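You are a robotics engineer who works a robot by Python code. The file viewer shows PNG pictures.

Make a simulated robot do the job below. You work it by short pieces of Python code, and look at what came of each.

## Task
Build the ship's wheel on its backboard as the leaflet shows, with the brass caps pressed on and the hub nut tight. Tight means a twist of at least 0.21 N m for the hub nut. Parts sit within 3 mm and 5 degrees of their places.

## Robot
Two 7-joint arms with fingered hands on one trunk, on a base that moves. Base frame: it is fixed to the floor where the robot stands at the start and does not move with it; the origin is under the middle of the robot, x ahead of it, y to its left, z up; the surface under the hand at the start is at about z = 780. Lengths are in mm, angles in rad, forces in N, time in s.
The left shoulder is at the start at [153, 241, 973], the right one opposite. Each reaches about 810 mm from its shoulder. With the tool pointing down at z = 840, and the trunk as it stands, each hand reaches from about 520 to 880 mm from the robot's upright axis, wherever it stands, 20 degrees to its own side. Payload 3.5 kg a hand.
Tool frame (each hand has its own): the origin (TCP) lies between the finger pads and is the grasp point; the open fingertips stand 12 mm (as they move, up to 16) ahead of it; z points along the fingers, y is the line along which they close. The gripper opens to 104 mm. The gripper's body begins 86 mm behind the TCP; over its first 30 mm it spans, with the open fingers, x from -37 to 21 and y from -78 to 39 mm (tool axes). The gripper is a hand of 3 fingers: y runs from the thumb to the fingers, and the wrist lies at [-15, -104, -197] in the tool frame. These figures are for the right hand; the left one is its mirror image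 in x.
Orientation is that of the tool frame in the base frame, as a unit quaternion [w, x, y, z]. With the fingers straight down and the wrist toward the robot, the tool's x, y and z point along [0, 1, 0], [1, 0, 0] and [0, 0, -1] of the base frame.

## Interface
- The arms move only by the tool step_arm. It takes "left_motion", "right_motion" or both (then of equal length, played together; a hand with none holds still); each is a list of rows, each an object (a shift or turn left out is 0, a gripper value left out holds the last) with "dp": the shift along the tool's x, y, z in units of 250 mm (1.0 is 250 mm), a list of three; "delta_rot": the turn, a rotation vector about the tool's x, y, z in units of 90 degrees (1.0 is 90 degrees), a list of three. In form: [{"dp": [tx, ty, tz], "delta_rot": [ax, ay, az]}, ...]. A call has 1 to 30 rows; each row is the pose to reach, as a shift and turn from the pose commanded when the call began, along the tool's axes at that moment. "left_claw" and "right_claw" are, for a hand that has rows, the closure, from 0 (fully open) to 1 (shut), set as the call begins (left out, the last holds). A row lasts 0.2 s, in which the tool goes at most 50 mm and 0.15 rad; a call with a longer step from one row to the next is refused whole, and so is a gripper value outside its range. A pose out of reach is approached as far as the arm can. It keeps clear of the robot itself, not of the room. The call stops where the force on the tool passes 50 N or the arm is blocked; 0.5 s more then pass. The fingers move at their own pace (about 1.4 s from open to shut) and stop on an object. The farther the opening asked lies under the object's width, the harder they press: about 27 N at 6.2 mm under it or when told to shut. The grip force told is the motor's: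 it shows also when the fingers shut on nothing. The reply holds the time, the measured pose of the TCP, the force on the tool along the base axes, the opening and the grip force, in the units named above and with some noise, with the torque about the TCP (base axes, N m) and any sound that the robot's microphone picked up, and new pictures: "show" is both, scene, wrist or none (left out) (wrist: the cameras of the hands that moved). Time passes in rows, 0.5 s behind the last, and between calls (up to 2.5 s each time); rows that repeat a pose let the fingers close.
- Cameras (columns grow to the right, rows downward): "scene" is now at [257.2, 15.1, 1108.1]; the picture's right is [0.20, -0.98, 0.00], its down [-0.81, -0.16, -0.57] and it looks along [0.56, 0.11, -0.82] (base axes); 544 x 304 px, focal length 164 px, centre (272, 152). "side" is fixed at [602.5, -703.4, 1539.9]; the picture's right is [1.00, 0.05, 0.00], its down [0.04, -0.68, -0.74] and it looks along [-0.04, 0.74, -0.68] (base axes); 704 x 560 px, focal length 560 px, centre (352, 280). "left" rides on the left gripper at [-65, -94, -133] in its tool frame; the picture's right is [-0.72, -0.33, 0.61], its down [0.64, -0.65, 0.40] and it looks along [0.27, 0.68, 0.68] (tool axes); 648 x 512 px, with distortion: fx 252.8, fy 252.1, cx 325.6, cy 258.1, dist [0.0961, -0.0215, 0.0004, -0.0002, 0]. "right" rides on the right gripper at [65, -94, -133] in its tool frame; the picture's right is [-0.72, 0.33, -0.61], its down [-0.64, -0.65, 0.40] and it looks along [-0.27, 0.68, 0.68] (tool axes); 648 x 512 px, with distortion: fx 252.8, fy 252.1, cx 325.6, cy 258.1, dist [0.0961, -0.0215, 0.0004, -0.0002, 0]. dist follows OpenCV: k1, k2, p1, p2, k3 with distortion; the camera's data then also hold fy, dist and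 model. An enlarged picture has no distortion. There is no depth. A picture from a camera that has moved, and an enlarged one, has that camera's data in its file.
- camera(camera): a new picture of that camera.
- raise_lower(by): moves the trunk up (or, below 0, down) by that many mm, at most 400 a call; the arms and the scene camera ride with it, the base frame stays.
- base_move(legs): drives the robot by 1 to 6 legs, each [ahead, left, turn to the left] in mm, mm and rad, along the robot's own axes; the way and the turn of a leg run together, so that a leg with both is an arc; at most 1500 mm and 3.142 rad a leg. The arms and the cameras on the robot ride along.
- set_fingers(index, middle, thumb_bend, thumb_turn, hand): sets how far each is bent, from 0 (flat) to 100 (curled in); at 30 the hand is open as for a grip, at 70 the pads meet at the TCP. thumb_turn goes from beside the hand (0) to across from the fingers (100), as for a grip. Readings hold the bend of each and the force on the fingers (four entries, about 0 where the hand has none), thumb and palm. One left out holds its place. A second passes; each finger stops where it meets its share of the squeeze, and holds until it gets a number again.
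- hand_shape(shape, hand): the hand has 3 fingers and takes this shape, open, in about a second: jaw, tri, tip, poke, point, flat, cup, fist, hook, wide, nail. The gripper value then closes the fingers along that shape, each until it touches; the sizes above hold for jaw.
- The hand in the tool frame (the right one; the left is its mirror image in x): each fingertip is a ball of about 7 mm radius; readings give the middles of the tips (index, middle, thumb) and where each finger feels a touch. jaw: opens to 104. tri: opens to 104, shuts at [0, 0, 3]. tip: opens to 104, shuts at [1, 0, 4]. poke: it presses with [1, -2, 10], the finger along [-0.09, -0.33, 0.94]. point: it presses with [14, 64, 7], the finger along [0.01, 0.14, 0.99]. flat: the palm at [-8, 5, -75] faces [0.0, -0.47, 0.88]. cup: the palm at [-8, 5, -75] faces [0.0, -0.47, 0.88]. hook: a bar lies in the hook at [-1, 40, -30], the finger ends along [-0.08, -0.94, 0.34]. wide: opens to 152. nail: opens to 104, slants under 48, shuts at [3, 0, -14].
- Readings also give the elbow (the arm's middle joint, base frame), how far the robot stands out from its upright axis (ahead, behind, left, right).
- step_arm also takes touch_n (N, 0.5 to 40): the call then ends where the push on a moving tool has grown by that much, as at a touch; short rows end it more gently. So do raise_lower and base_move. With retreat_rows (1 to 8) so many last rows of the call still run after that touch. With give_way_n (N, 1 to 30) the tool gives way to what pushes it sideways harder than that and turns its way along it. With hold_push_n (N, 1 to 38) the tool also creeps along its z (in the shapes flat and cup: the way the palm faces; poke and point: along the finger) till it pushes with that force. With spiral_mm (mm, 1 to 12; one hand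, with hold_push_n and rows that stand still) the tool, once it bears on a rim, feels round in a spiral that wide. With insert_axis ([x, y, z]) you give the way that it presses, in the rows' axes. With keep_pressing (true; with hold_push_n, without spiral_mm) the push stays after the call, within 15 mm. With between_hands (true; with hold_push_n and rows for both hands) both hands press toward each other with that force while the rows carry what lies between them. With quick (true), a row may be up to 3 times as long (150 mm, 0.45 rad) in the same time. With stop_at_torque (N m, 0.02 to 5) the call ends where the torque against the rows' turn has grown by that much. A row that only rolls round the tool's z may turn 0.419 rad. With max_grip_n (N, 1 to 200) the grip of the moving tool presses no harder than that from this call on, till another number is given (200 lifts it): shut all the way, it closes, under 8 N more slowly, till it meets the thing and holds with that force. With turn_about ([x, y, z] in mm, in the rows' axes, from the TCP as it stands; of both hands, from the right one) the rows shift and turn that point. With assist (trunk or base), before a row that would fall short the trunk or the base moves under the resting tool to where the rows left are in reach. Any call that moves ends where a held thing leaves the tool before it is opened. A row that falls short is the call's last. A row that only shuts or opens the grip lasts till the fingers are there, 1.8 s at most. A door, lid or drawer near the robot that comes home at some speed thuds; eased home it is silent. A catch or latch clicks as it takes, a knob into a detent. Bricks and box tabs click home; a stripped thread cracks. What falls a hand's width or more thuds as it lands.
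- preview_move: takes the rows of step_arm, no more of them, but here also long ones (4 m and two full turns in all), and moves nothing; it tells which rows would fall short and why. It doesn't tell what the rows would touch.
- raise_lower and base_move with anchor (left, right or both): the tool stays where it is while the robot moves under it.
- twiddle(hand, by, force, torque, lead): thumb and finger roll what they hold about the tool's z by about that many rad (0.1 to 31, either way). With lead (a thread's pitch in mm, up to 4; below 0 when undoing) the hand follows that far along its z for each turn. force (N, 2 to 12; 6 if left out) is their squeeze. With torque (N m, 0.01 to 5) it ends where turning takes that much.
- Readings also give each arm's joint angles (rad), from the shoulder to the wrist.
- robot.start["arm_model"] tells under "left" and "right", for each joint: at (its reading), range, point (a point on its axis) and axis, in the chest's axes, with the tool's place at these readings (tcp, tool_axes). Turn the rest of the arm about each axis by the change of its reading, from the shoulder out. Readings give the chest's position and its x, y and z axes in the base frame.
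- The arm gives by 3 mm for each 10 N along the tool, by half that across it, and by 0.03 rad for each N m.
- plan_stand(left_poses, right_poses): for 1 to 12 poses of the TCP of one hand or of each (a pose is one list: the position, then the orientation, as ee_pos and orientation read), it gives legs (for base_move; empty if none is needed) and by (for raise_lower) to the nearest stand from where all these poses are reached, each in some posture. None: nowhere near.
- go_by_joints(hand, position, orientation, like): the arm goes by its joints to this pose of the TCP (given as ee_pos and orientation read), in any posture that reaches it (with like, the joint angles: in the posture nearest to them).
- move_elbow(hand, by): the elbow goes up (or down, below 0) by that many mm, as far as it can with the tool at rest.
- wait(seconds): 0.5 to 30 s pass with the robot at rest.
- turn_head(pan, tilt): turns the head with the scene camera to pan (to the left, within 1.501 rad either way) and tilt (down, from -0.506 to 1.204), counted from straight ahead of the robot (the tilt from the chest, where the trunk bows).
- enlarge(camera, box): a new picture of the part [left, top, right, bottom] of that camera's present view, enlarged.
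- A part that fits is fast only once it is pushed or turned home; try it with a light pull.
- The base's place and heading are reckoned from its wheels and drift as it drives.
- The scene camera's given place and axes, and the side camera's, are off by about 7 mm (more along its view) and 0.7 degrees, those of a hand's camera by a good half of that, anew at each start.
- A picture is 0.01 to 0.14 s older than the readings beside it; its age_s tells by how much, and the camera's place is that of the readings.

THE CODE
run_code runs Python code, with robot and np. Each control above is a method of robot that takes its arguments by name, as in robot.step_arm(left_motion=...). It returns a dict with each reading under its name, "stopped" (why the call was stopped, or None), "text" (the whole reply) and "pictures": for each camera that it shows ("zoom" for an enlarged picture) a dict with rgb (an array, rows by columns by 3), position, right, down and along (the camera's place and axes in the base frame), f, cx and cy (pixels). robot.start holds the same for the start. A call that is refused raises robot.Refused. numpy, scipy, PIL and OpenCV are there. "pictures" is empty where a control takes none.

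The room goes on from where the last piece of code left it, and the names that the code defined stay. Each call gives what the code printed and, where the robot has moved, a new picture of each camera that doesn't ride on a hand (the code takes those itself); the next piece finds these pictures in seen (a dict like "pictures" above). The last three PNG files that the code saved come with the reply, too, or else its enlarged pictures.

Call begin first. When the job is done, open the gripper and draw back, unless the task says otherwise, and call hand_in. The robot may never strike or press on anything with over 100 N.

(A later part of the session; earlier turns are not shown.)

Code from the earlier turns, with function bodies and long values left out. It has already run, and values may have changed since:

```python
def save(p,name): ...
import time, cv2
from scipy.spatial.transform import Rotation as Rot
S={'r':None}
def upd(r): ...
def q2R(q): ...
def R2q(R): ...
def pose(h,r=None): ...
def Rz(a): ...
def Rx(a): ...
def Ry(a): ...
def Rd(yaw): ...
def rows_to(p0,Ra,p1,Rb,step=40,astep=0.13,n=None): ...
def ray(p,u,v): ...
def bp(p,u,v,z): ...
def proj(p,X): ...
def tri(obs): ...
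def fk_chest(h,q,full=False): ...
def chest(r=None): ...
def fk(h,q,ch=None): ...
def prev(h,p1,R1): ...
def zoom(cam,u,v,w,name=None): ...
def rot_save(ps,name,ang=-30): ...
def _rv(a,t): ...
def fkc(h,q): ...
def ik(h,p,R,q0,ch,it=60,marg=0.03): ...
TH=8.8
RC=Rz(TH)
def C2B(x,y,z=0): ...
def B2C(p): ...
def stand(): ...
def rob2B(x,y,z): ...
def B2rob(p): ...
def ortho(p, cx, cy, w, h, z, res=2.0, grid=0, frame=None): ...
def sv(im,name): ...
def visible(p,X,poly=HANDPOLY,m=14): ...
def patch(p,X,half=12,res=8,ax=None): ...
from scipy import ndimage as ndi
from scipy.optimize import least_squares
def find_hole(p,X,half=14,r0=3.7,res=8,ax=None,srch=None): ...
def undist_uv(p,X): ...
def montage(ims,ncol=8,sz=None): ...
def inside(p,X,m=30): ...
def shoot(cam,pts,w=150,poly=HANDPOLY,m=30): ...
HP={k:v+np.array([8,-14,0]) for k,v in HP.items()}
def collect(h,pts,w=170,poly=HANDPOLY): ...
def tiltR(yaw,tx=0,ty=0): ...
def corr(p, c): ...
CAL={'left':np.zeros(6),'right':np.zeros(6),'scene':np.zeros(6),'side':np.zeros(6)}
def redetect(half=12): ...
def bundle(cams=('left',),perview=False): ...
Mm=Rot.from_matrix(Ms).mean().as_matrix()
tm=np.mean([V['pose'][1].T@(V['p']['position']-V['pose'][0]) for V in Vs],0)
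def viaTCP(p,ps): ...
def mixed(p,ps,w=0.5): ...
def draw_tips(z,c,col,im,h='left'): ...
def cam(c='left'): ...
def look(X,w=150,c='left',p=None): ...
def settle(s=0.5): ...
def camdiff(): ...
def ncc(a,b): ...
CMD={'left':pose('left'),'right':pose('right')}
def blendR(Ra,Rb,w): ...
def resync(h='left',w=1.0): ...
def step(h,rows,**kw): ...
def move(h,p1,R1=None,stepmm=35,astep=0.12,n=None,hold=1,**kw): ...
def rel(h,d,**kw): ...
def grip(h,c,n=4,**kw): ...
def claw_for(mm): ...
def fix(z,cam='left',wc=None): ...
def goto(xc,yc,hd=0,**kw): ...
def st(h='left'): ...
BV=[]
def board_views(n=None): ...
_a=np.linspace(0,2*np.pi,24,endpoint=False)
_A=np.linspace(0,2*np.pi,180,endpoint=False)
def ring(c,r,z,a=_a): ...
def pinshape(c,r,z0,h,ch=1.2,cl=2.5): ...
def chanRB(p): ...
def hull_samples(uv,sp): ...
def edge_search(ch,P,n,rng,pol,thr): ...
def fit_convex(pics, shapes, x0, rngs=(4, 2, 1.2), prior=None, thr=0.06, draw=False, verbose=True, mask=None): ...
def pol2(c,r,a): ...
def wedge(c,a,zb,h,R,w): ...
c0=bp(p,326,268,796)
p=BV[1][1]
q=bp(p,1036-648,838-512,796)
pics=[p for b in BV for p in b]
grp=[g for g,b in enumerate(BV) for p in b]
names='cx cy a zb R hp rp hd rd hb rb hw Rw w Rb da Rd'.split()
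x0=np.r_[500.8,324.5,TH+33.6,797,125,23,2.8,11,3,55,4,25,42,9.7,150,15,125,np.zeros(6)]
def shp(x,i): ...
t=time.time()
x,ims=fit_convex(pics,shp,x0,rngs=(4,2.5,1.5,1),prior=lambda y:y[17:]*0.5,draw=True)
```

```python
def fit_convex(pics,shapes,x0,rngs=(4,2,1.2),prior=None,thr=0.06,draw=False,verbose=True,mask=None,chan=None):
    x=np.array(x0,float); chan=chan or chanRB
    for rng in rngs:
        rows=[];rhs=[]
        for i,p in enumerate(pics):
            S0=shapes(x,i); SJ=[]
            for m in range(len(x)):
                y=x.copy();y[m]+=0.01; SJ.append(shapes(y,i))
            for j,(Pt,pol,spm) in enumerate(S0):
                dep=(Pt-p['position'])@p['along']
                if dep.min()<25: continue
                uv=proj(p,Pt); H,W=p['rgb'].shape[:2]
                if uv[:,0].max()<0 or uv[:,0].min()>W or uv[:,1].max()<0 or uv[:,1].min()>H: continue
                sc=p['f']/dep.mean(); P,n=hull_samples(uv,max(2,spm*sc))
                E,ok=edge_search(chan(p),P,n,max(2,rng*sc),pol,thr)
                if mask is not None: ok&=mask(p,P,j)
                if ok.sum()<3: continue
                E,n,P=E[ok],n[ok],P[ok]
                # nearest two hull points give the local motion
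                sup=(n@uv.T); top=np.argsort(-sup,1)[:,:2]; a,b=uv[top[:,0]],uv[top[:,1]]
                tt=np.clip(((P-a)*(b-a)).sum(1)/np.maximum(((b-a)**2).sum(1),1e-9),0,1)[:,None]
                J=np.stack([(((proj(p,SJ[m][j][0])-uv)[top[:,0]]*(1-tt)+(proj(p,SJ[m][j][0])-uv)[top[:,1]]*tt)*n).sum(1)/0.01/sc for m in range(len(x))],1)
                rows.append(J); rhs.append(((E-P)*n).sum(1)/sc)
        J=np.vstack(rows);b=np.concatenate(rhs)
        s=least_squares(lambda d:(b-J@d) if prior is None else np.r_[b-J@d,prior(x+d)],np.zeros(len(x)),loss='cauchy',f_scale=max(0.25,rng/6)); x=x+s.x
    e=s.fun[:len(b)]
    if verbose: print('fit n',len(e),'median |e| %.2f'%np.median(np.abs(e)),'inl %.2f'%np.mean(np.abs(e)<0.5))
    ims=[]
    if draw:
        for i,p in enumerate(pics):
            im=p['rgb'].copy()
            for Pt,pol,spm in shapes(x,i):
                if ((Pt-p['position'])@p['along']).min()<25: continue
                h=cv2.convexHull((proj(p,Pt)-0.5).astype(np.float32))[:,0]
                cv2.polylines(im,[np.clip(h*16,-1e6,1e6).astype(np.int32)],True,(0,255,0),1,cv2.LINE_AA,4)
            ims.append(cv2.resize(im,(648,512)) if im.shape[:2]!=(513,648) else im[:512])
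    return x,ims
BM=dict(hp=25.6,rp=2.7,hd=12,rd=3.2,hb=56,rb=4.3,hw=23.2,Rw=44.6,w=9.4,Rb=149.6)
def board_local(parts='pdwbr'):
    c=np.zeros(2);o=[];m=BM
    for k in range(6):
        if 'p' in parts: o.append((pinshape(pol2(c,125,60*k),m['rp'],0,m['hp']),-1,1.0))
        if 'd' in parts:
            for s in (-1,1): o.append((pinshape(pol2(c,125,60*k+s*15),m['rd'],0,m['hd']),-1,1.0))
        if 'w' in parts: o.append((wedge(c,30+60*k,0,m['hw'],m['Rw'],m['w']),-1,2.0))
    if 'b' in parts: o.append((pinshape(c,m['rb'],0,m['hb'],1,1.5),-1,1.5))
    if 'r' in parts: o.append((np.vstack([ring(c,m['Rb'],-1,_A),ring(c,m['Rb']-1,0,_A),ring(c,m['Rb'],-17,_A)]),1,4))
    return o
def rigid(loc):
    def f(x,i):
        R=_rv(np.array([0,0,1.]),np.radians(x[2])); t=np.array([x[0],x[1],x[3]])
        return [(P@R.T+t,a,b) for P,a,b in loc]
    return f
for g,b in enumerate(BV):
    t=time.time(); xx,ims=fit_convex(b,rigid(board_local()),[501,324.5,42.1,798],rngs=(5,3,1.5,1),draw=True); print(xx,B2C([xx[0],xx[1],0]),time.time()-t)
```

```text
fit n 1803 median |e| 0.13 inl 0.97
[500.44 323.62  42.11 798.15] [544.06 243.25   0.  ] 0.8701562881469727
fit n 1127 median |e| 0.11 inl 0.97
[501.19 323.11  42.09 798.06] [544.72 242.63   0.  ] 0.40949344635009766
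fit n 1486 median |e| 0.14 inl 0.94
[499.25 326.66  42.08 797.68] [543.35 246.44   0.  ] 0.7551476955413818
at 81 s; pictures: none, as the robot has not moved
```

```python
def rigid6(loc):
    def f(x,i):
        R=Rot.from_rotvec([x[4]/100,x[5]/100,0]).as_matrix()@_rv(np.array([0,0,1.]),np.radians(x[2])); t=np.array([x[0],x[1],x[3]])
        return [(P@R.T+t,a,b) for P,a,b in loc]
    return f
def Tmat(p,R): T=np.eye(4);T[:3,:3]=R;T[:3,3]=p;return T
def camT(p):
    M=np.stack([p['right'],p['down'],p['along']],1);U,_,Vt=np.linalg.svd(M);return Tmat(p['position'],U@Vt)
def x6T(x): return Tmat([x[0],x[1],x[3]],Rot.from_rotvec([x[4]/100,x[5]/100,0]).as_matrix()@Rz(x[2]))
BX=np.array([500.5,324,42.1,798.])
HE=[]
def he_sample():
    p=cam(); pts=[C2B(x,y,800) for x,y in [(545,243),(450,180),(450,310),(560,130),(640,220),(560,360)]]
    pics=[look(X,200,p=p) for X in pts if visible(p,X,None)]
    x,_=fit_convex(pics,rigid6(board_local()),np.r_[BX,0,0],rngs=(6,4,2,1.2,1))
    raw=robot.camera(camera='left')['pictures']['left']
    HE.append(dict(TcB=np.linalg.inv(camT(pics[0]))@x6T(x),cmd=Tmat(*CMD['left']),tcp=Tmat(*pose('left')),given=camT(raw),q=S['r']['left_joint angles'],ch=chest(),x=x))
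    print(B2C([x[0],x[1],x[3]]),x[2]-TH,x[4:]*0.573,S['r']['chest position'])
he_sample()
for (x,y,z,yaw,tx,ty) in [(540,230,900,-85,0,0),(500,300,900,0,0,0),(500,300,900,0,0,-20),(480,290,910,0,-20,0),(500,320,900,55,0,0)]:
    r=move('left',C2B(x,y,z),tiltR(yaw,tx,ty)); settle(); he_sample()
```

```text
fit n 1969 median |e| 0.12 inl 0.96
[543.33 246.46 797.63] 33.276056903302674 [0.01 0.26] [90.4, 78.8, 982.2]
fit n 1244 median |e| 0.12 inl 0.96
[544.86 247.63 797.71] 33.289508511814475 [0.11 0.13] [89.5, 79.5, 984.1]
fit n 1970 median |e| 0.09 inl 0.98
[543.56 244.36 797.9 ] 33.44823778387942 [0.   0.31] [88.0, 78.6, 985.6]
OFF by [0.87 1.83 1.  ] 2.7 deg
, -1.998, 1.339]
right_elbow: [364.4, -268.7, 1151.8]
left joints allow a turn about the tool's z of: [4.189, -1.571]
trunk travel left (down, up): [-80.0, 674.0]
robot x, y, heading: [-41.6, 59.9, 0.144]
stands out: [580.0, 240.0, 573.0, 455.0]
chest position: [88.0, 78.5, 985.6]
chest axes: [[0.921, 0.1365, -0.3648], [-0.1466, 0.9892, 0.0], [0.3609, 0.0535, 0.9311]]
head pan, tilt: [0.45, 0.698]
fit n 1937 median |e| 0.12 inl 0.97
[543.86 245.54 797.34] 33.374249449354565 [-0.16  0.24] [87.9, 78.6, 985.6]
fit n 2434 median |e| 0.10 inl 0.98
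[542.68 244.71 798.02] 33.37877792488669 [-0.19  0.62] [88.0, 78.5, 985.6]
fit n 1081 median |e| 0.12 inl 0.97
[546.21 243.13 798.24] 33.41699660745388 [-0.27  0.22] [89.4, 78.6, 987.1]
at 94 s; pictures: scene, side, 300_zoom.png, 301_zoom.png, 302_zoom.png
```

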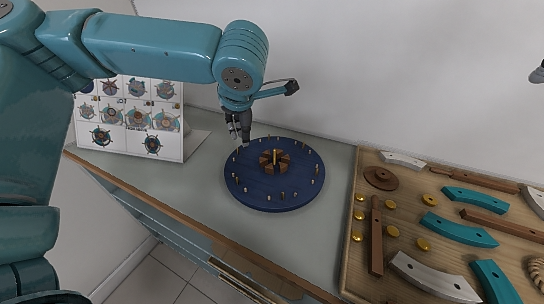

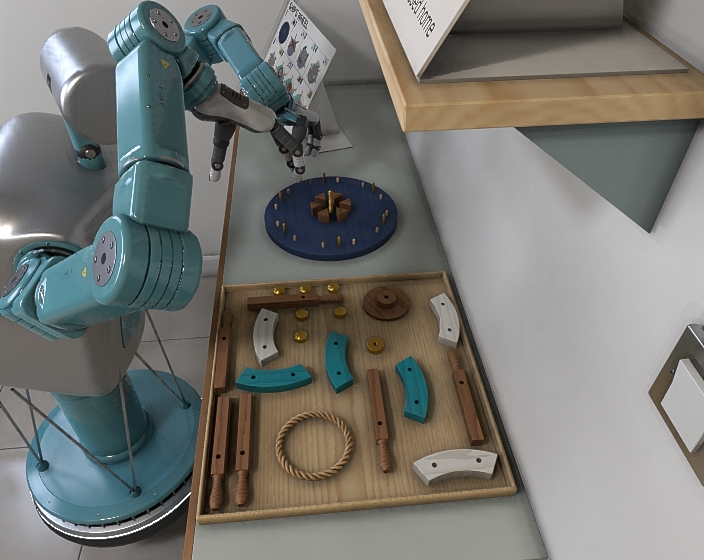

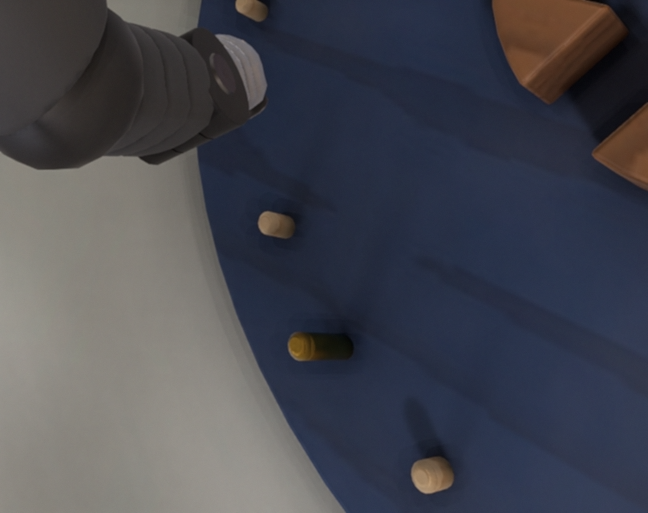

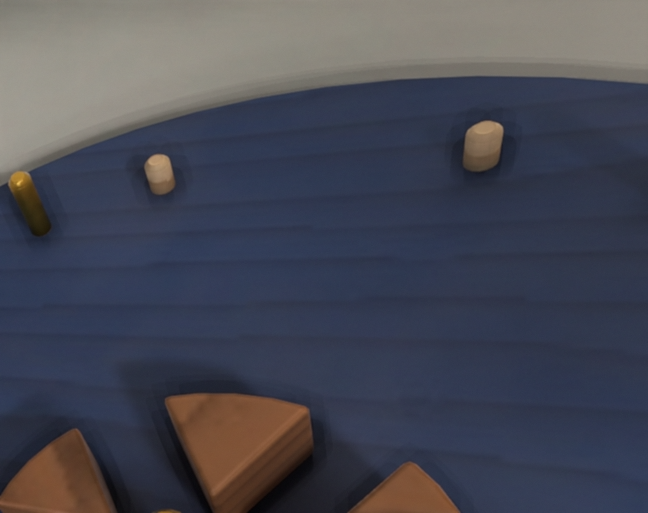

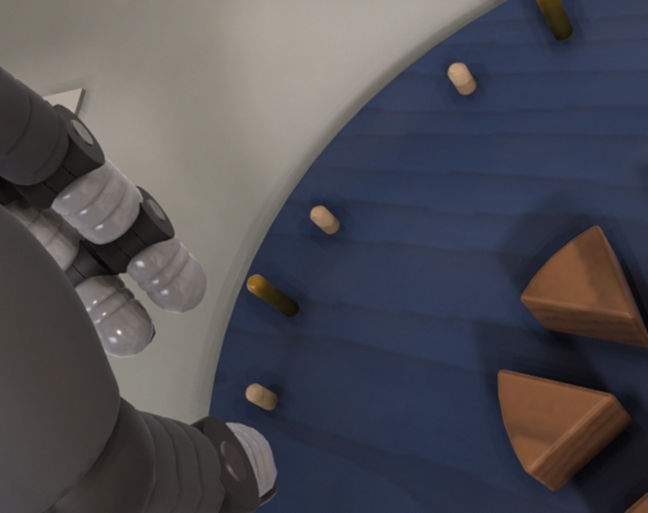

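```python
def v2T(v): return Tmat(v[:3],Rot.from_rotvec(v[3:]).as_matrix())
Tn=Tmat(tm,Mm)
def hand_eye(src):
    def hp_(H):
        if src=='given': return H['given']@np.linalg.inv(Tn)
        if src=='fk': return Tmat(*fk('left',H['q'],H['ch']))
        if src=='mix':
            a=H['given']@np.linalg.inv(Tn);b=H['tcp'];c=H['cmd']
            return Tmat((a[:3,3]+b[:3,3]+c[:3,3])/3,Rot.from_matrix([a[:3,:3],b[:3,:3],c[:3,:3]]).mean().as_matrix())
        return H[src]
    def f(v):
        X=Tn@v2T(v[:6]); B=x6T(np.r_[v[6:10],0,0]); o=[]
        for H in HE:
            T=hp_(H); Tb=T@X@H['TcB']; D=Tb@np.linalg.inv(B)
            o+=list(D[:3,:3]@T[:3,3]+D[:3,3]-T[:3,3])+list(Rot.from_matrix(D[:3,:3]).as_rotvec()*300)
        return np.array(o)
    s=least_squares(f,np.r_[CAL['left'],BX]); e=s.fun.reshape(-1,6)
    print(src,s.x[:3],np.degrees(s.x[3:6]),s.x[6:],'rms',np.sqrt((e[:,:3]**2).mean()).round(2),np.degrees(np.sqrt((e[:,3:]**2).mean())/300).round(3))
    return s.x,e
print(CAL['left'][:3],np.degrees(CAL['left'][3:]))
for src in ('given','tcp','cmd','fk','mix'): v,e=hand_eye(src)
print(e)
```

```text
[-2.52  7.69 -3.73] [ 0.03  0.21 -0.3 ]
given [-5.19  6.86 -2.46] [ 0.3   0.12 -0.18] [502.87 326.82  42.04 799.69] rms 0.51 0.051
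tcp [-5.62  6.5  -3.49] [ 0.36  0.12 -0.11] [502.62 326.33  41.89 800.22] rms 0.66 0.074
cmd [-3.61  9.58 -2.12] [0.88 0.46 0.32] [501.49 325.28  41.13 797.5 ] rms 0.49 0.147
fk [-4.88  7.23 -2.1 ] [ 0.31  0.13 -0.18] [502.82 327.3   42.01 798.28] rms 0.43 0.07
mix [-4.8   7.65 -2.69] [0.51 0.23 0.01] [502.33 326.14  41.68 799.13] rms 0.35 0.06
[[-0.3  -0.07 -0.22 -0.36  0.34 -0.33]
 [ 0.31 -0.3  -0.42 -0.65  0.18 -0.35]
 [-0.08 -0.39  0.02  0.21  0.18  0.16]
 [-0.45  1.01  0.15  0.55 -0.08  0.2 ]
 [ 0.08 -0.18  0.19 -0.21  0.42  0.29]
 [ 0.44 -0.07  0.28 -0.17  0.27  0.07]]
at 94 s; pictures: none, as the robot has not moved
```

```python
CAL['left']=np.r_[-4.8,7.3,-2.7,np.radians([0.31,0.14,-0.16])]
FKO=np.mean([H['tcp'][:3,:3].T@((H['tcp'][:3,3]+(H['given']@np.linalg.inv(Tn))[:3,3])/2-fk('left',H['q'],H['ch'])[0]) for H in HE],0); print('FKO',FKO)
def est(h='left',z=None):
    p,R=pose(h)
    if h!='left': return p,R
    pf,Rf=fk(h,S['r'][h+'_joint angles']); Ps=[p,pf+Rf@FKO]; Rs=[R,Rf]
    if z is not None:
        T=camT(z)@np.linalg.inv(Tn); Ps.append(T[:3,3]); Rs.append(T[:3,:3])
    return np.mean(Ps,0),Rot.from_matrix(Rs).mean().as_matrix()
U,_,Vt=np.linalg.svd(Mm); Mm=U@Vt; Tn=Tmat(tm,Mm)
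def resync(h='left',w=1.0):
    p,R=est(h); c,C=CMD[h]; CMD[h]=(c+w*(p-c),blendR(C,R,max(w,0.6)))
def fix(z,cam='left'):
    if cam!='left': return corr(z,CAL[cam])
    ps=est('left',z); q=corr(viaTCP(z,ps),CAL['left']); q['tool']=Tmat(*ps); return q
resync()
he_sample(); BX=HE[-1]['x'][:4].copy()
def carry(z=930,yaw=0):
    o,th=stand(); p=B2rob(CMD['left'][0])
    return move('left',rob2B(470,170,z),Rd(th+yaw))
carry()
goto(-20,-400)
upd(robot.turn_head(pan=0.15,tilt=0.7))
r=move('left',C2B(578,-290,870),tiltR(0)); settle(); st()
p=cam(); save(p,'a.png')
```

```text
FKO [-0.4   0.11 -0.44]
fit n 1085 median |e| 0.12 inl 0.97
[547.34 245.2  799.4 ] 33.20334808338835 [-0.07  0.01] [89.4, 78.6, 987.1]
stand C [ -14.3  -408.72] 0.02
left C [ 578.97 -288.57  870.8 ] yaw -0.0 z-axis [ 0.  0. -1.] F [ 0.08 -0.11 -0.7 ] T [0.01, -0.03, -0.02] open 31.2 grip 0.1 ff [0.1, 0.0, 0.0, 0.0, 0.0, 0.1] q [2.354, 0.627, -1.77, 1.979, 1.255, -1.347, 1.403]
at 103 s; pictures: scene, side, a.png
```

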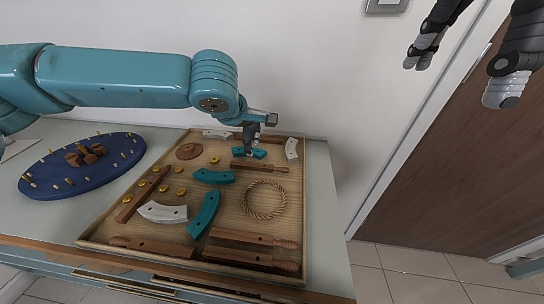

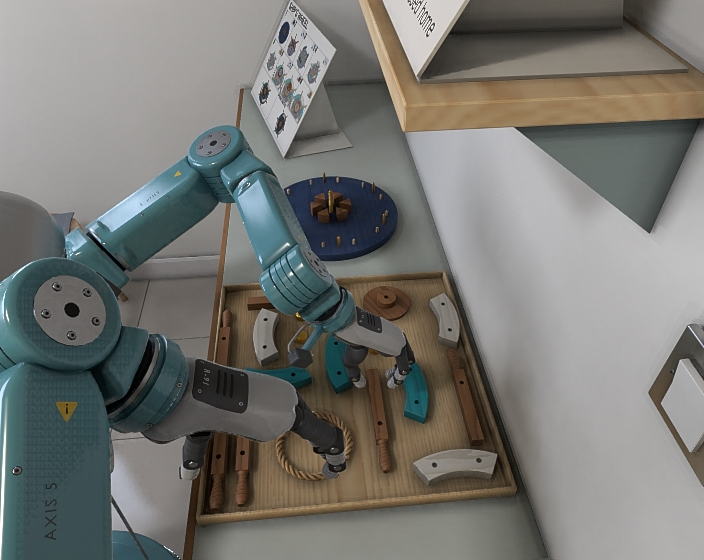

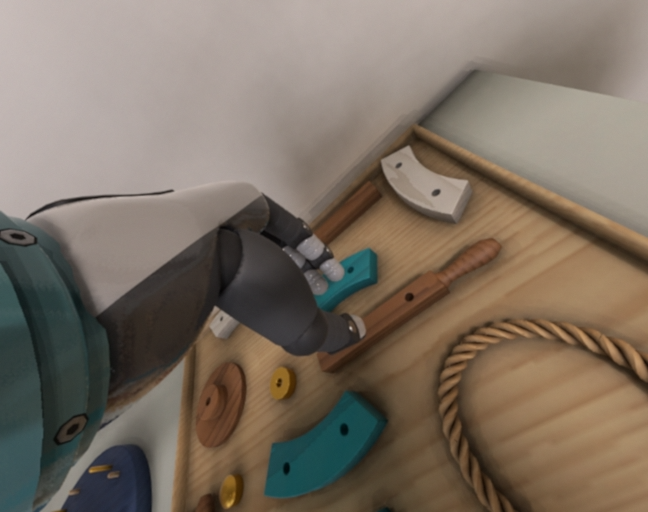

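```python
POLY_HALF=np.array([(0,200),(90,180),(255,168),(330,232),(352,268),(335,298),(372,315),(372,342),(310,365),(215,318),(110,430),(70,490),(0,512)],np.float32)
ZT=801.0
def tray_reloc(keys=None,half=22,maxn=5):
    p=cam(); ks=[k for k in (keys or HP) if visible(p,HP[k],POLY_HALF,30)]
    ks=sorted(ks,key=lambda k:np.linalg.norm(HP[k]-p['position']))[:maxn]; A=[];B=[];D={}
    for k in ks:
        z=look(HP[k],130,p=p); d=find_hole(z,HP[k],half=half); D[k]=(z,d)
        if d['score']>0.1 and 3.2<d['r']<4.4 and d['rms']<0.3: A.append(k)
        print(' ',k,B2C(d['X']-HP[k])[:2],round(d['r'],2),round(d['score'],2),round(d['rms'],2))
    c=np.mean([HP[k] for k in A],0)
    def f(x):
        o=[]
        for k in A:
            X=c+Rz(x[2])@(HP[k]-c)+[x[0],x[1],x[3]]; z,d=D[k]; o+=list((bp(z,*d['uv'],X[2])-X)[:2])
        return np.r_[o,x[2]*0.3,x[3]*0.1]
    s=least_squares(f,np.zeros(4),loss='soft_l1',f_scale=0.5); x=s.x
    print('reloc',B2C([x[0],x[1],x[3]]),'turn',round(x[2],2),'res',np.abs(s.fun).max().round(2))
    for k in HP: HP[k]=c+Rz(x[2])@(HP[k]-c)+[x[0],x[1],x[3]]
    return x,c
for k in HP: HP[k][2]=ZT
tray_reloc()
def chanRG(p):
    if '_rg' not in p:
        im=p['rgb'].astype(np.float32); p['_rg']=cv2.GaussianBlur(np.log((im[...,0]+8)/(im[...,1]+8)),(0,0),1.0)
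    return p['_rg']
def box(x0,x1,w,h,e=0.5):
    return np.array([[x,y*(w/2-ee),z] for x in(x0,x1) for y in(-1,1) for z,ee in((0,e*1.6),(-e*1.6,0),(-h+e*1.6,0),(-h,e*1.6))],float)
zS=look(HP['S5']+RC@[0,10,0],230); print(HP['S5'])
def shp(x,i):
    return [(box(x[3],x[4],x[5],x[6])@Rz(x[2]).T+[x[0],x[1],HP['S5'][2]],-1,1.5)]
hS=find_hole(zS,HP['S5'])['X']
x,ims=fit_convex([zS],shp,[*hS[:2],TH-90,-106.5,26.5,18,16],chan=chanRG,thr=0.015,draw=True,prior=lambda y:np.r_[(y[:2]-hS[:2])*30,(y[3:]-[-106.5,26.5,18,16])*0.1]); print(x)
sv(ims[0],'a.png'); sv(np.clip(chanRG(zS)*400,0,255).astype('uint8'),'b.png')
```

```text
S5 [4.24 4.69] 3.75 0.95 0.03
  T2b [4.13 4.54] 3.72 0.76 0.05
  T1b [4.18 4.81] 3.83 0.66 0.04
  W2b [4.12 4.65] 3.81 0.84 0.05
  T2a [4.14 4.56] 3.68 0.97 0.05
reloc [ 4.2   4.68 -0.08] turn 0.03 res 0.13
[ 625.25 -225.48  800.92]
fit n 168 median |e| 0.08 inl 0.92
[ 625.3  -225.42  -81.96 -105.88   27.51   19.8    15.79]
at 103 s; pictures: a.png, b.png
```

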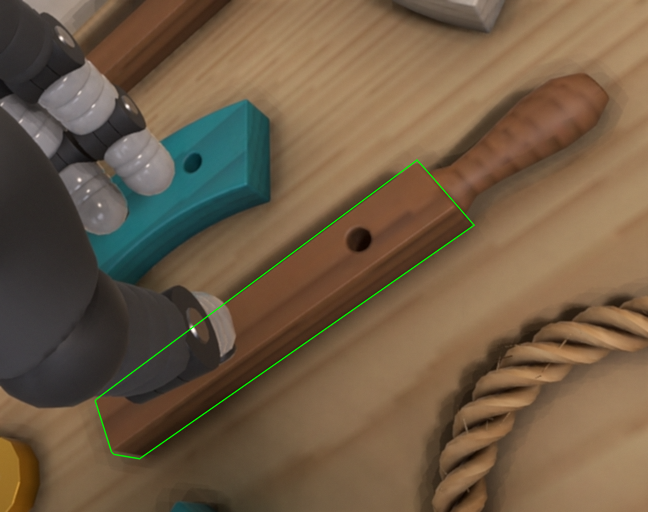

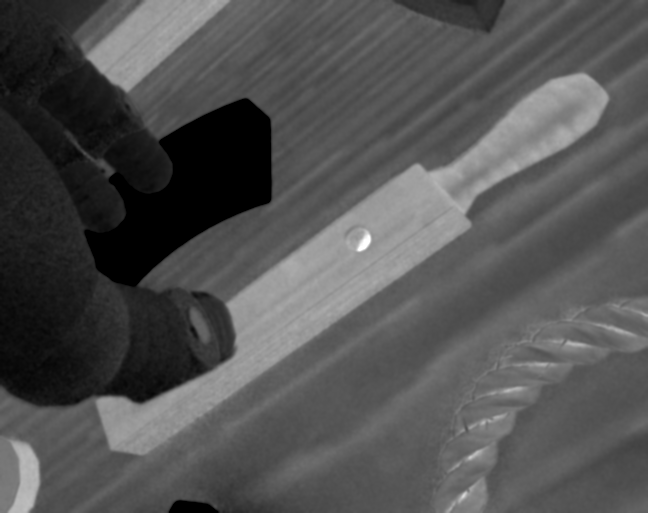

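```python
def chanL(p):
    if '_l' not in p:
        im=p['rgb'].astype(np.float32); p['_l']=cv2.GaussianBlur((im[...,0]-1.22*im[...,1])/50,(0,0),1.0)
    return p['_l']
def spoke_fit(pics,X,phi,hole=True,draw=None,half=10,zfix=True):
    # X: hole top centre, phi: handle direction (base frame, deg)
    hs=None
    if hole:
        for z in pics:
            if inside(z,X,25):
                d=find_hole(z,X,half=half)
                if d['score']>0.15 and 3.2<d['r']<4.4 and d['rms']<0.3: hs=d['X']; break
    sh=lambda x,i:[(box(-105.5,27,x[3],16)@Rz(x[2]).T+[x[0],x[1],X[2]],-1,1.5)]
    x0=[*(hs if hs is not None else X)[:2],phi,18.3]
    pr=lambda y:np.r_[(y[:2]-x0[:2])*(3 if hs is not None else 0.02),(y[3]-18.3)*1]
    x,ims=fit_convex(pics,sh,x0,rngs=(5,3,1.5,1),chan=chanL,thr=0.02,draw=True,prior=pr)
    print('spoke',B2C([x[0],x[1],X[2]]),'phi',round(x[2]-TH,2),'w',round(x[3],2),'hole-outline',None if hs is None else B2C([*(hs[:2]-x[:2]),0])[:2])
    if draw: sv(montage(ims,2),draw)
    return np.array([x[0],x[1],X[2]]),x[2]
X,phi=spoke_fit([zS],HP['S5'],TH-90,draw='a.png')
def udir(a): return np.array([np.cos(np.radians(a)),np.sin(np.radians(a)),0])
def down_touch(h,dz,touch=2.5,stepmm=4,**kw):
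    c,C=CMD[h]; n=int(np.ceil(abs(dz)/stepmm)); rows=rows_to(c,C,c+[0,0,-dz],C,n=n)
    return step(h,rows,touch_n=touch,**kw)
G=X-30*udir(phi); G[2]=822
r=move('left',G,Rd(phi+90)); st()
r=down_touch('left',30); st(); print(S['r']['left_fingertips'],est()[0]); print(r['text'][:700])
```

```text
fit n 152 median |e| 0.04 inl 0.93
spoke [ 583.35 -318.57  800.92] phi -90.81 w 19.25 hole-outline [0.11 0.14]
left C [ 582.42 -288.5   823.7 ] yaw -0.8 z-axis [ 0.  0. -1.] F [-0.48  0.18 -1.  ] T [-0.01, 0.01, 0.02] open 31.2 grip 0.1 ff [0.0, 0.0, 0.0, 0.0, 0.0, 0.0] q [2.283, 0.63, -1.836, 2.002, 1.143, -1.278, 1.456]
STOPPED: stopped in row 8 (left hand): the force on the tool changed by as much as was asked; the commanded pose now lies on the row's line, as far along as the tool got
left C [ 582.11 -287.24  798.4 ] yaw -0.8 z-axis [ 0. -0. -1.] F [ 0.71 -0.62  0.  ] T [0.01, 0.02, -0.02] open 31.3 grip 0.0 ff [0.6, 0.0, 0.1, 0.0, 0.0, 0.1] q [2.238, 0.625, -1.871, 2.007, 1.075, -1.248, 1.494]
[[-6.5, 22.8, 3.8], [10.7, 21.9, 3.3], [0.3, -23.1, 3.1]] [ 619.77 -194.67  798.36]
time_s: 105.5
left_ee_pos: [619.2, -194.8, 798.4]
left_orientation: [0.001, 0.656, 0.755, 0.001]
left_wrist_force: [0.8, -0.5, 0.0]
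left_torque: [0.01, 0.02, -0.02]
left_opening: 31.3
left_gripper_force: 0.0
left_shape: jaw
left_bend: [58.0, 59.0, 58.0, 100.0]
left_finger forces: [0.6, 0.0, 0.1, 0.0, 0.0, 0.1]
left_fingertips: [[-6.5, 22.8, 3.8], [10.7, 21.9, 3.3], [0.3, -23.1, 3.1]]
left_touch: [[-9.9, 24.1, 12.4], -, -]
left_joint angles: [2.238, 0.625, -1.871, 2.007, 1.075, -1.248, 1.494]
left_elbow: [384.6, 43.3, 1046.4]
right_ee_pos: [514.8, -466.1, 1100.2]
right_orientation: [0.0, 0.651, 0.759, 0.0]
right_wrist_force: [0.2, 0.0, 0.1]
right_torque: [-0.02, -0.03, -0.01]
right_opening: 1
at 106 s; pictures: scene, side, a.png
```

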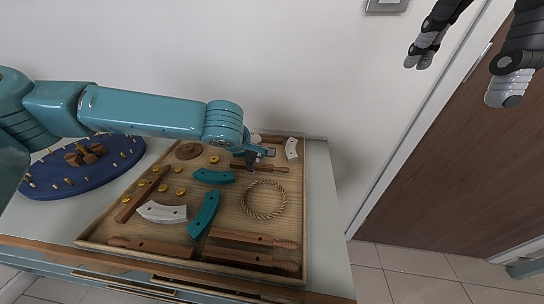

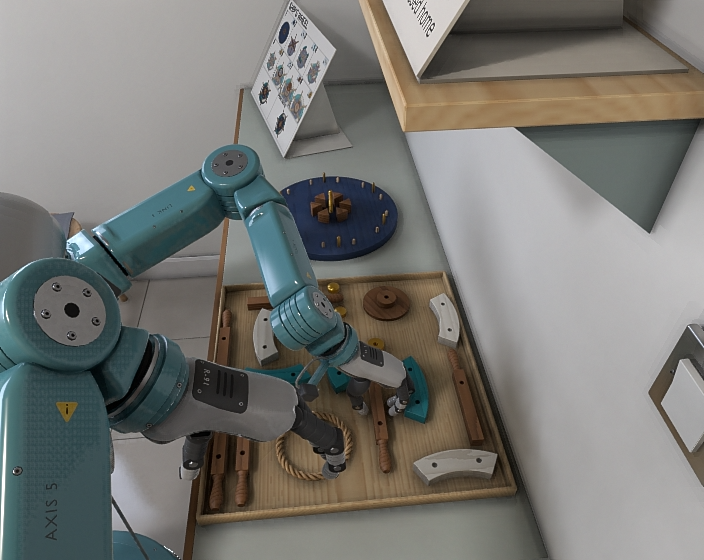

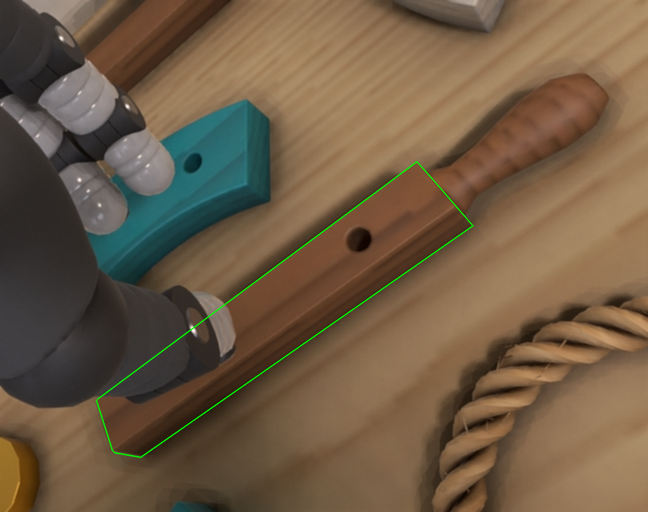

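```python
G[2]=800.0
r=move('left',G,Rd(phi+90))
r=grip('left',1.0,n=4,max_grip_n=16); settle(); st(); print(S['r']['left_fingertips'],S['r'].get('left_touch'))
z1=look(X+udir(phi)*5,200)
X1,phi1=spoke_fit([z1],X,phi,draw='a.png')
def inhand(z,X,phi): 
    T=np.linalg.inv(z['tool'])@Tmat(X,Rz(phi)); return T
T1=inhand(z1,X1,phi1); print(T1)
r=rel('left',[0,0,25],stepmm=8); settle(); st()
Tw=Tmat(*est())@T1
z2=look(Tw[:3,3]+udir(phi)*5,200); Tw=z2['tool']@T1
X2,phi2=spoke_fit([z2],Tw[:3,3],phi,draw='b.png'); print(inhand(z2,X2,phi2))
```

```text
left C [ 584.8  -288.16  799.2 ] yaw -0.9 z-axis [-0. -0. -1.] F [0.33 0.15 0.7 ] T [-0.02, 0.0, -0.01] open 11.4 grip 16.0 ff [10.4, 5.3, 0.1, 0.0, 15.8, 0.0] q [2.238, 0.621, -1.866, 1.995, 1.091, -1.248, 1.482]
[[-4.8, 11.9, 4.2], [10.9, 12.2, 4.0], [-0.4, -15.4, 2.8]] [[-5.2, 7.6, 4.1], [10.3, 7.8, 3.9], [-0.3, -10.7, 3.3]]
fit n 97 median |e| 0.00 inl 0.98
spoke [ 584.5  -317.56  800.92] phi -90.61 w 20.2 hole-outline [0.3  0.51]
[[ -1.     0.    -0.   -29.43]
 [  0.     1.    -0.01   0.84]
 [  0.    -0.01  -1.    -1.74]
 [  0.     0.     0.     1.  ]]
left C [ 584.21 -288.67  825.4 ] yaw -0.9 z-axis [-0. -0. -1.] F [-0.68  0.21 -0.3 ] T [-0.01, -0.01, -0.03] open 11.4 grip 15.5 ff [10.5, 5.3, 0.0, 0.0, 15.7, 0.0] q [2.278, 0.625, -1.827, 1.986, 1.155, -1.278, 1.442]
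fit n 99 median |e| 0.01 inl 0.97
spoke [ 584.57 -318.08  826.74] phi -90.62 w 20.27 hole-outline [0.32 0.51]
[[ -1.     0.01  -0.   -29.44]
 [  0.01   1.    -0.     0.88]
 [  0.    -0.01  -1.    -1.74]
 [  0.     0.     0.     1.  ]]
at 110 s; pictures: scene, side, a.png, b.png
```

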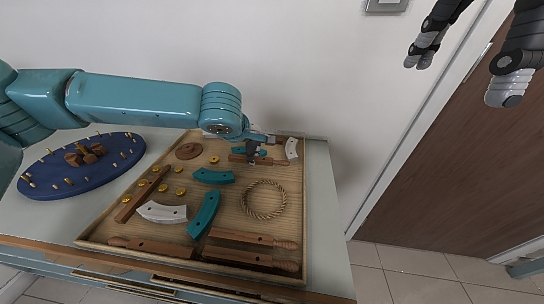

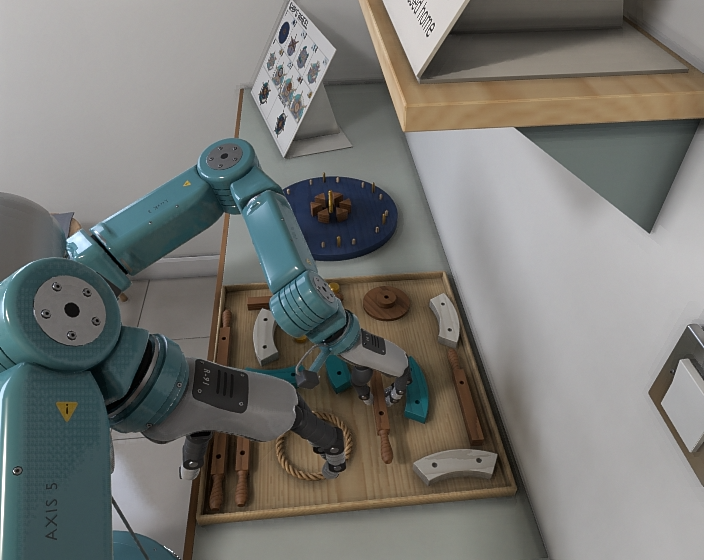

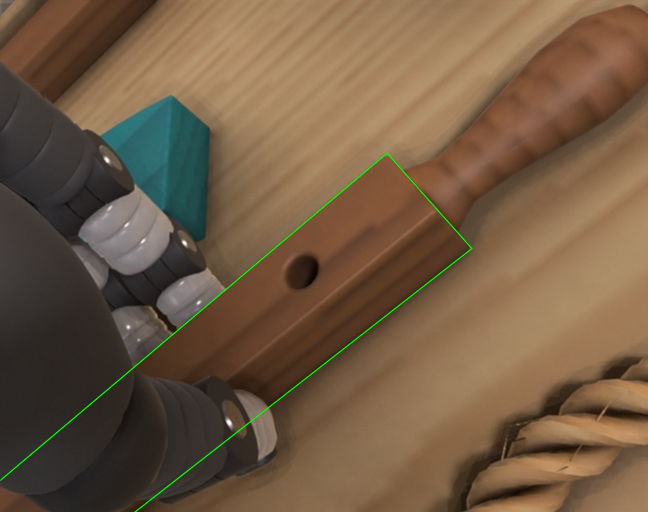

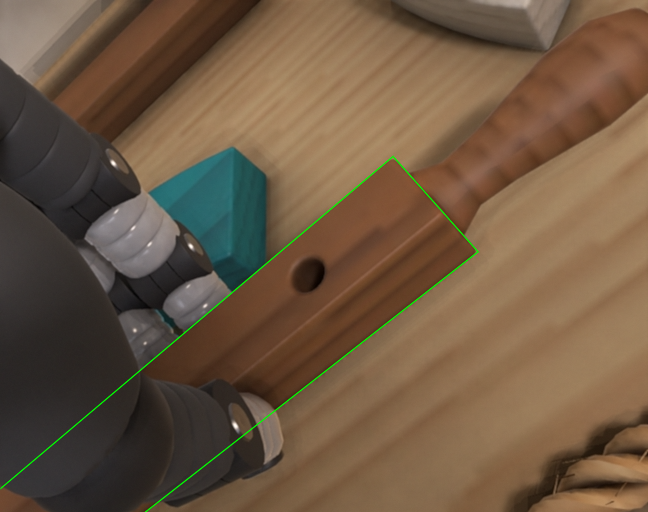

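```python
def profile(z,X,phi,s0,s1,z0=0):
    u=udir(phi); v=udir(phi+90); ss=np.arange(s0,s1,0.5); tt=np.arange(-35,20,0.1)
    P=X+ss[:,None,None]*u+tt[None,:,None]*v+[0,0,z0]
    uv=proj(z,P.reshape(-1,3)); 
    val=np.stack([ndi.map_coordinates(z['rgb'][...,c].astype(float),[uv[:,1]-.5,uv[:,0]-.5],order=1) for c in range(3)],-1).reshape(len(ss),len(tt),3).mean(0)
    d=z['position']-X; print('cam lateral,height',d@v,d[2])
    return tt,val
import matplotlib
```

```text
Traceback (most recent call last):
  File "code36", line 9, in <module>
    import matplotlib
ModuleNotFoundError: No module named 'matplotlib'
at 110 s; pictures: none, as the robot has not moved
```

```python
def profile(z,X,phi,s0,s1,z0=0):
    u=udir(phi); v=udir(phi+90); ss=np.arange(s0,s1,0.5); tt=np.arange(-35,20,0.1)
    P=X+ss[:,None,None]*u+tt[None,:,None]*v+[0,0,z0]
    uv=proj(z,P.reshape(-1,3)); 
    val=np.stack([ndi.map_coordinates(z['rgb'][...,c].astype(float),[uv[:,1]-.5,uv[:,0]-.5],order=1) for c in range(3)],-1).reshape(len(ss),len(tt),3).mean(0)
    d=z['position']-X; print('cam lateral,height',d@v,d[2])
    return tt,val
ims=[]
for z,XX,ph in((zS,X,phi),(z1,X1,phi1),(z2,X2,phi2)):
    tt,val=profile(z,XX,ph,6,22); im=np.full((260,1100,3),255,np.uint8)
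    for t in range(-35,20,1): cv2.line(im,(int((t+35)*20),0),(int((t+35)*20),260),(220,220,220) if t%5 else (150,150,150),1)
    for t in range(-35,20,5): cv2.putText(im,str(t),(int((t+35)*20),12),0,0.4,(0,0,0))
    for c,col in enumerate([(255,0,0),(0,160,0),(0,0,255)]): cv2.polylines(im,[np.stack([(tt+35)*20,255-val[:,c]*1.2],1).astype(np.int32)],False,col,1)
    ims.append(im)
sv(np.vstack(ims),'a.png')
```

```text
cam lateral,height -103.75647951881933 202.2048263315328
cam lateral,height -99.47377141295365 132.20539967753075
cam lateral,height -99.5549620146625 132.19101974568582
at 110 s; pictures: a.png
```

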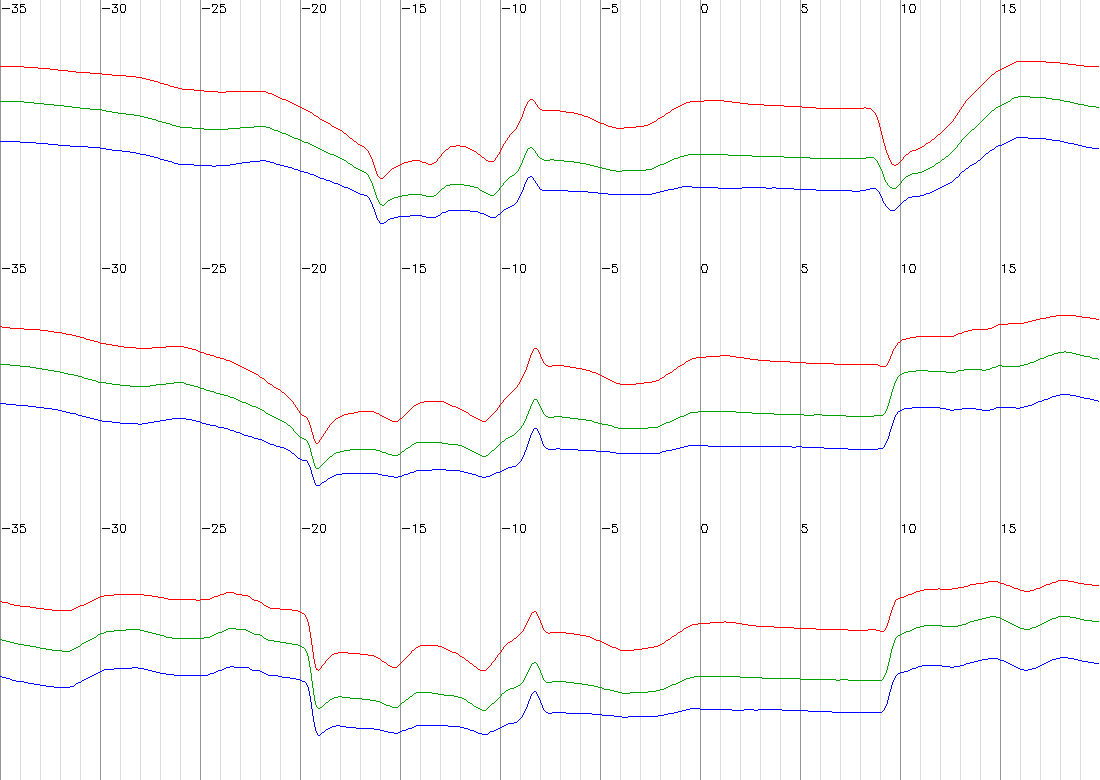

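```python
SH=18.2
def spoke_pts(T,m=0): 
    return np.vstack([box(-105.5-m,27+m,18.3+2*m,SH+2*m),box(27,76+m,18+2*m,SH+2*m)])@T[:3,:3].T+T[:3,3]+[0,0,m]
def spoke_fit(pics,X,phi,hole=True,draw=None,half=10,rngs=(5,3,1.5,1),mask=None):
    hs=None
    if hole:
        for z in pics:
            if inside(z,X,25):
                d=find_hole(z,X,half=half)
                if d['score']>0.15 and 3.2<d['r']<4.4 and d['rms']<0.3: hs=d['X']; break
    sh=lambda x,i:[(box(-105.5,27,x[3],SH)@Rz(x[2]).T+[x[0],x[1],X[2]],-1,1.5)]
    x0=[*(hs if hs is not None else X)[:2],phi,18.6]
    pr=lambda y:np.r_[(y[:2]-x0[:2])*(3 if hs is not None else 0.02),(y[3]-18.6)*1]
    x,ims=fit_convex(pics,sh,x0,rngs=rngs,chan=chanL,thr=0.02,draw=True,prior=pr,mask=mask or mkmask([]))
    print('spoke',B2C([x[0],x[1],X[2]]),'phi',round(x[2]-TH,2),'w',round(x[3],2),'hole-outline',None if hs is None else B2C([*(hs[:2]-x[:2]),0])[:2])
    if draw: sv(montage(ims,2),draw)
    return np.array([x[0],x[1],X[2]]),x[2]
POLY_GRIP=np.array([(0,200),(90,180),(255,168),(300,205),(335,240),(348,268),(345,290),(365,312),(365,335),(310,365),(215,318),(110,430),(70,490),(0,512)],np.float32)
def to_base_px(p,P):
    a=(P[:,0]-p['cx'])/p['f'];b=(P[:,1]-p['cy'])/p.get('fy',p['f'])
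    if p.get('dist') is not None and np.any(p['dist']): return P
    r2=a*a+b*b;s=1+0.0961*r2-0.0215*r2*r2; return np.stack([a*s*252.8+325.6,b*s*252.1+258.1],1)
def inpoly(poly,P):
    poly=np.asarray(poly,np.float32); return np.array([cv2.pointPolygonTest(poly,(float(u),float(v)),False)>=0 for u,v in P],bool)
def mkmask(occ,poly=POLY_GRIP):
    def m(p,P,j):
        ok=np.ones(len(P),bool) if poly is None else ~inpoly(poly,to_base_px(p,P))
        for O in occ:
            if ((O-p['position'])@p['along']).min()<10: continue
            ok&=~inpoly(cv2.convexHull(proj(p,O).astype(np.float32))[:,0],P)
        return ok
    return m
PLACED=[]
def BT(): return Tmat([BX[0],BX[1],BX[3]],Rz(BX[2]))
def bpt(r,a,z=0): return np.array([BX[0],BX[1],BX[3]+z])+r*udir(a)
def placed_occ(m=1.5):
    o=[]
    for kind,a in PLACED:
        A=BX[2]+a
        if kind=='spoke': o.append(spoke_pts(Tmat(bpt(125,A,SH),Rz(A)),m))
    return o
def board_reloc(held=None,coarse=True,parts='pdwbr',draw='a.png',w=230,pts=None):
    global BX
    p=cam(); occ=[] if held is None else [held(p['tool'])]
    loc=board_local(parts)
    if coarse:
        x,_=fit_convex([p],rigid(board_local('r')),BX,rngs=(18,10,5),thr=0.04,mask=mkmask(occ),prior=lambda y:np.r_[(y[2]-BX[2])*3,(y[3]-BX[3])*10],verbose=False)
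        x,_=fit_convex([p],rigid(loc),x,rngs=(6,4,2.5),thr=0.04,mask=mkmask(occ),prior=lambda y:np.r_[(y[3]-BX[3])*3],verbose=False)
        print(' coarse shift',B2C([*(x-BX)[:2],(x-BX)[3]]),round((x-BX)[2],2)); BX=x
    cand=pts or [bpt(0,0,10)]+[bpt(125,BX[2]+60*k,5) for k in range(6)]
    cand=[X for X in cand if visible(p,X,POLY_GRIP,25)]
    cand=sorted(cand,key=lambda X:np.linalg.norm(X-p['position']))[:4]
    pics=[look(X,w,p=p) for X in cand]
    x,ims=fit_convex(pics,rigid(loc),BX,rngs=(3,2,1.2,1),mask=mkmask(occ+placed_occ()),draw=True,prior=lambda y:np.r_[(y[3]-BX[3])*1])
    print(' board',B2C([x[0],x[1],x[3]]),'a',round(x[2]-TH,2),'change',B2C([*(x-BX)[:2],(x-BX)[3]]),round((x-BX)[2],2)); BX=x
    if draw: sv(montage(ims,2),draw)
    return pics
Tw=z2['tool']@T1; X2,phi2=spoke_fit([z2],Tw[:3,3],phi); TH_=inhand(z2,X2,phi2); print(TH_)
def level_inhand(T):
    a=np.degrees(np.arctan2(T[1,0],T[0,0])); F=np.diag([1,-1,-1.]); return Tmat(T[:3,3],Rz(a)@F)
TP=level_inhand(TH_); print(TP)
r=rel('left',[0,0,80]); carry(910)
goto(-20,-20)
def tool_for(TP,X,phi):
    T=Tmat(X,Rz(phi))@np.linalg.inv(TP); return T[:3,3],T[:3,:3]
K=-120
r=move('left',*tool_for(TP,bpt(125,BX[2]+K,SH+70),BX[2]+K)); settle(); st()
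held=lambda T:spoke_pts(T@TP,2)
pics=board_reloc(held)
```

```text
fit n 77 median |e| 0.01 inl 0.99
spoke [ 585.22 -318.01  826.74] phi -90.67 w 18.95 hole-outline [-0.33  0.44]
[[ -1.     0.    -0.   -29.36]
 [  0.     1.    -0.     1.53]
 [  0.    -0.01  -1.    -1.74]
 [  0.     0.     0.     1.  ]]
[[ -1.     0.     0.   -29.36]
 [  0.     1.     0.     1.53]
 [  0.     0.    -1.    -1.74]
 [  0.     0.     0.     1.  ]]
stand C [-22.95 -18.2 ] -0.03
left C [553.9  148.91 885.8 ] yaw 2.8 z-axis [-0.  0. -1.] F [-0.15 -0.99 -0.2 ] T [-0.03, -0.02, -0.03] open 11.9 grip 16.0 ff [10.0, 6.1, 0.0, 0.0, 16.2, 0.0] q [2.395, 0.78, -1.747, 2.087, 1.286, -1.403, 1.384]
 coarse shift [-0.14  1.22 -0.37] 0.2
fit n 1098 median |e| 0.12 inl 0.96
 board [547.36 246.36 799.16] a 33.42 change [ 0.16 -0.06  0.13] 0.02
at 118 s; pictures: scene, side, a.png
```

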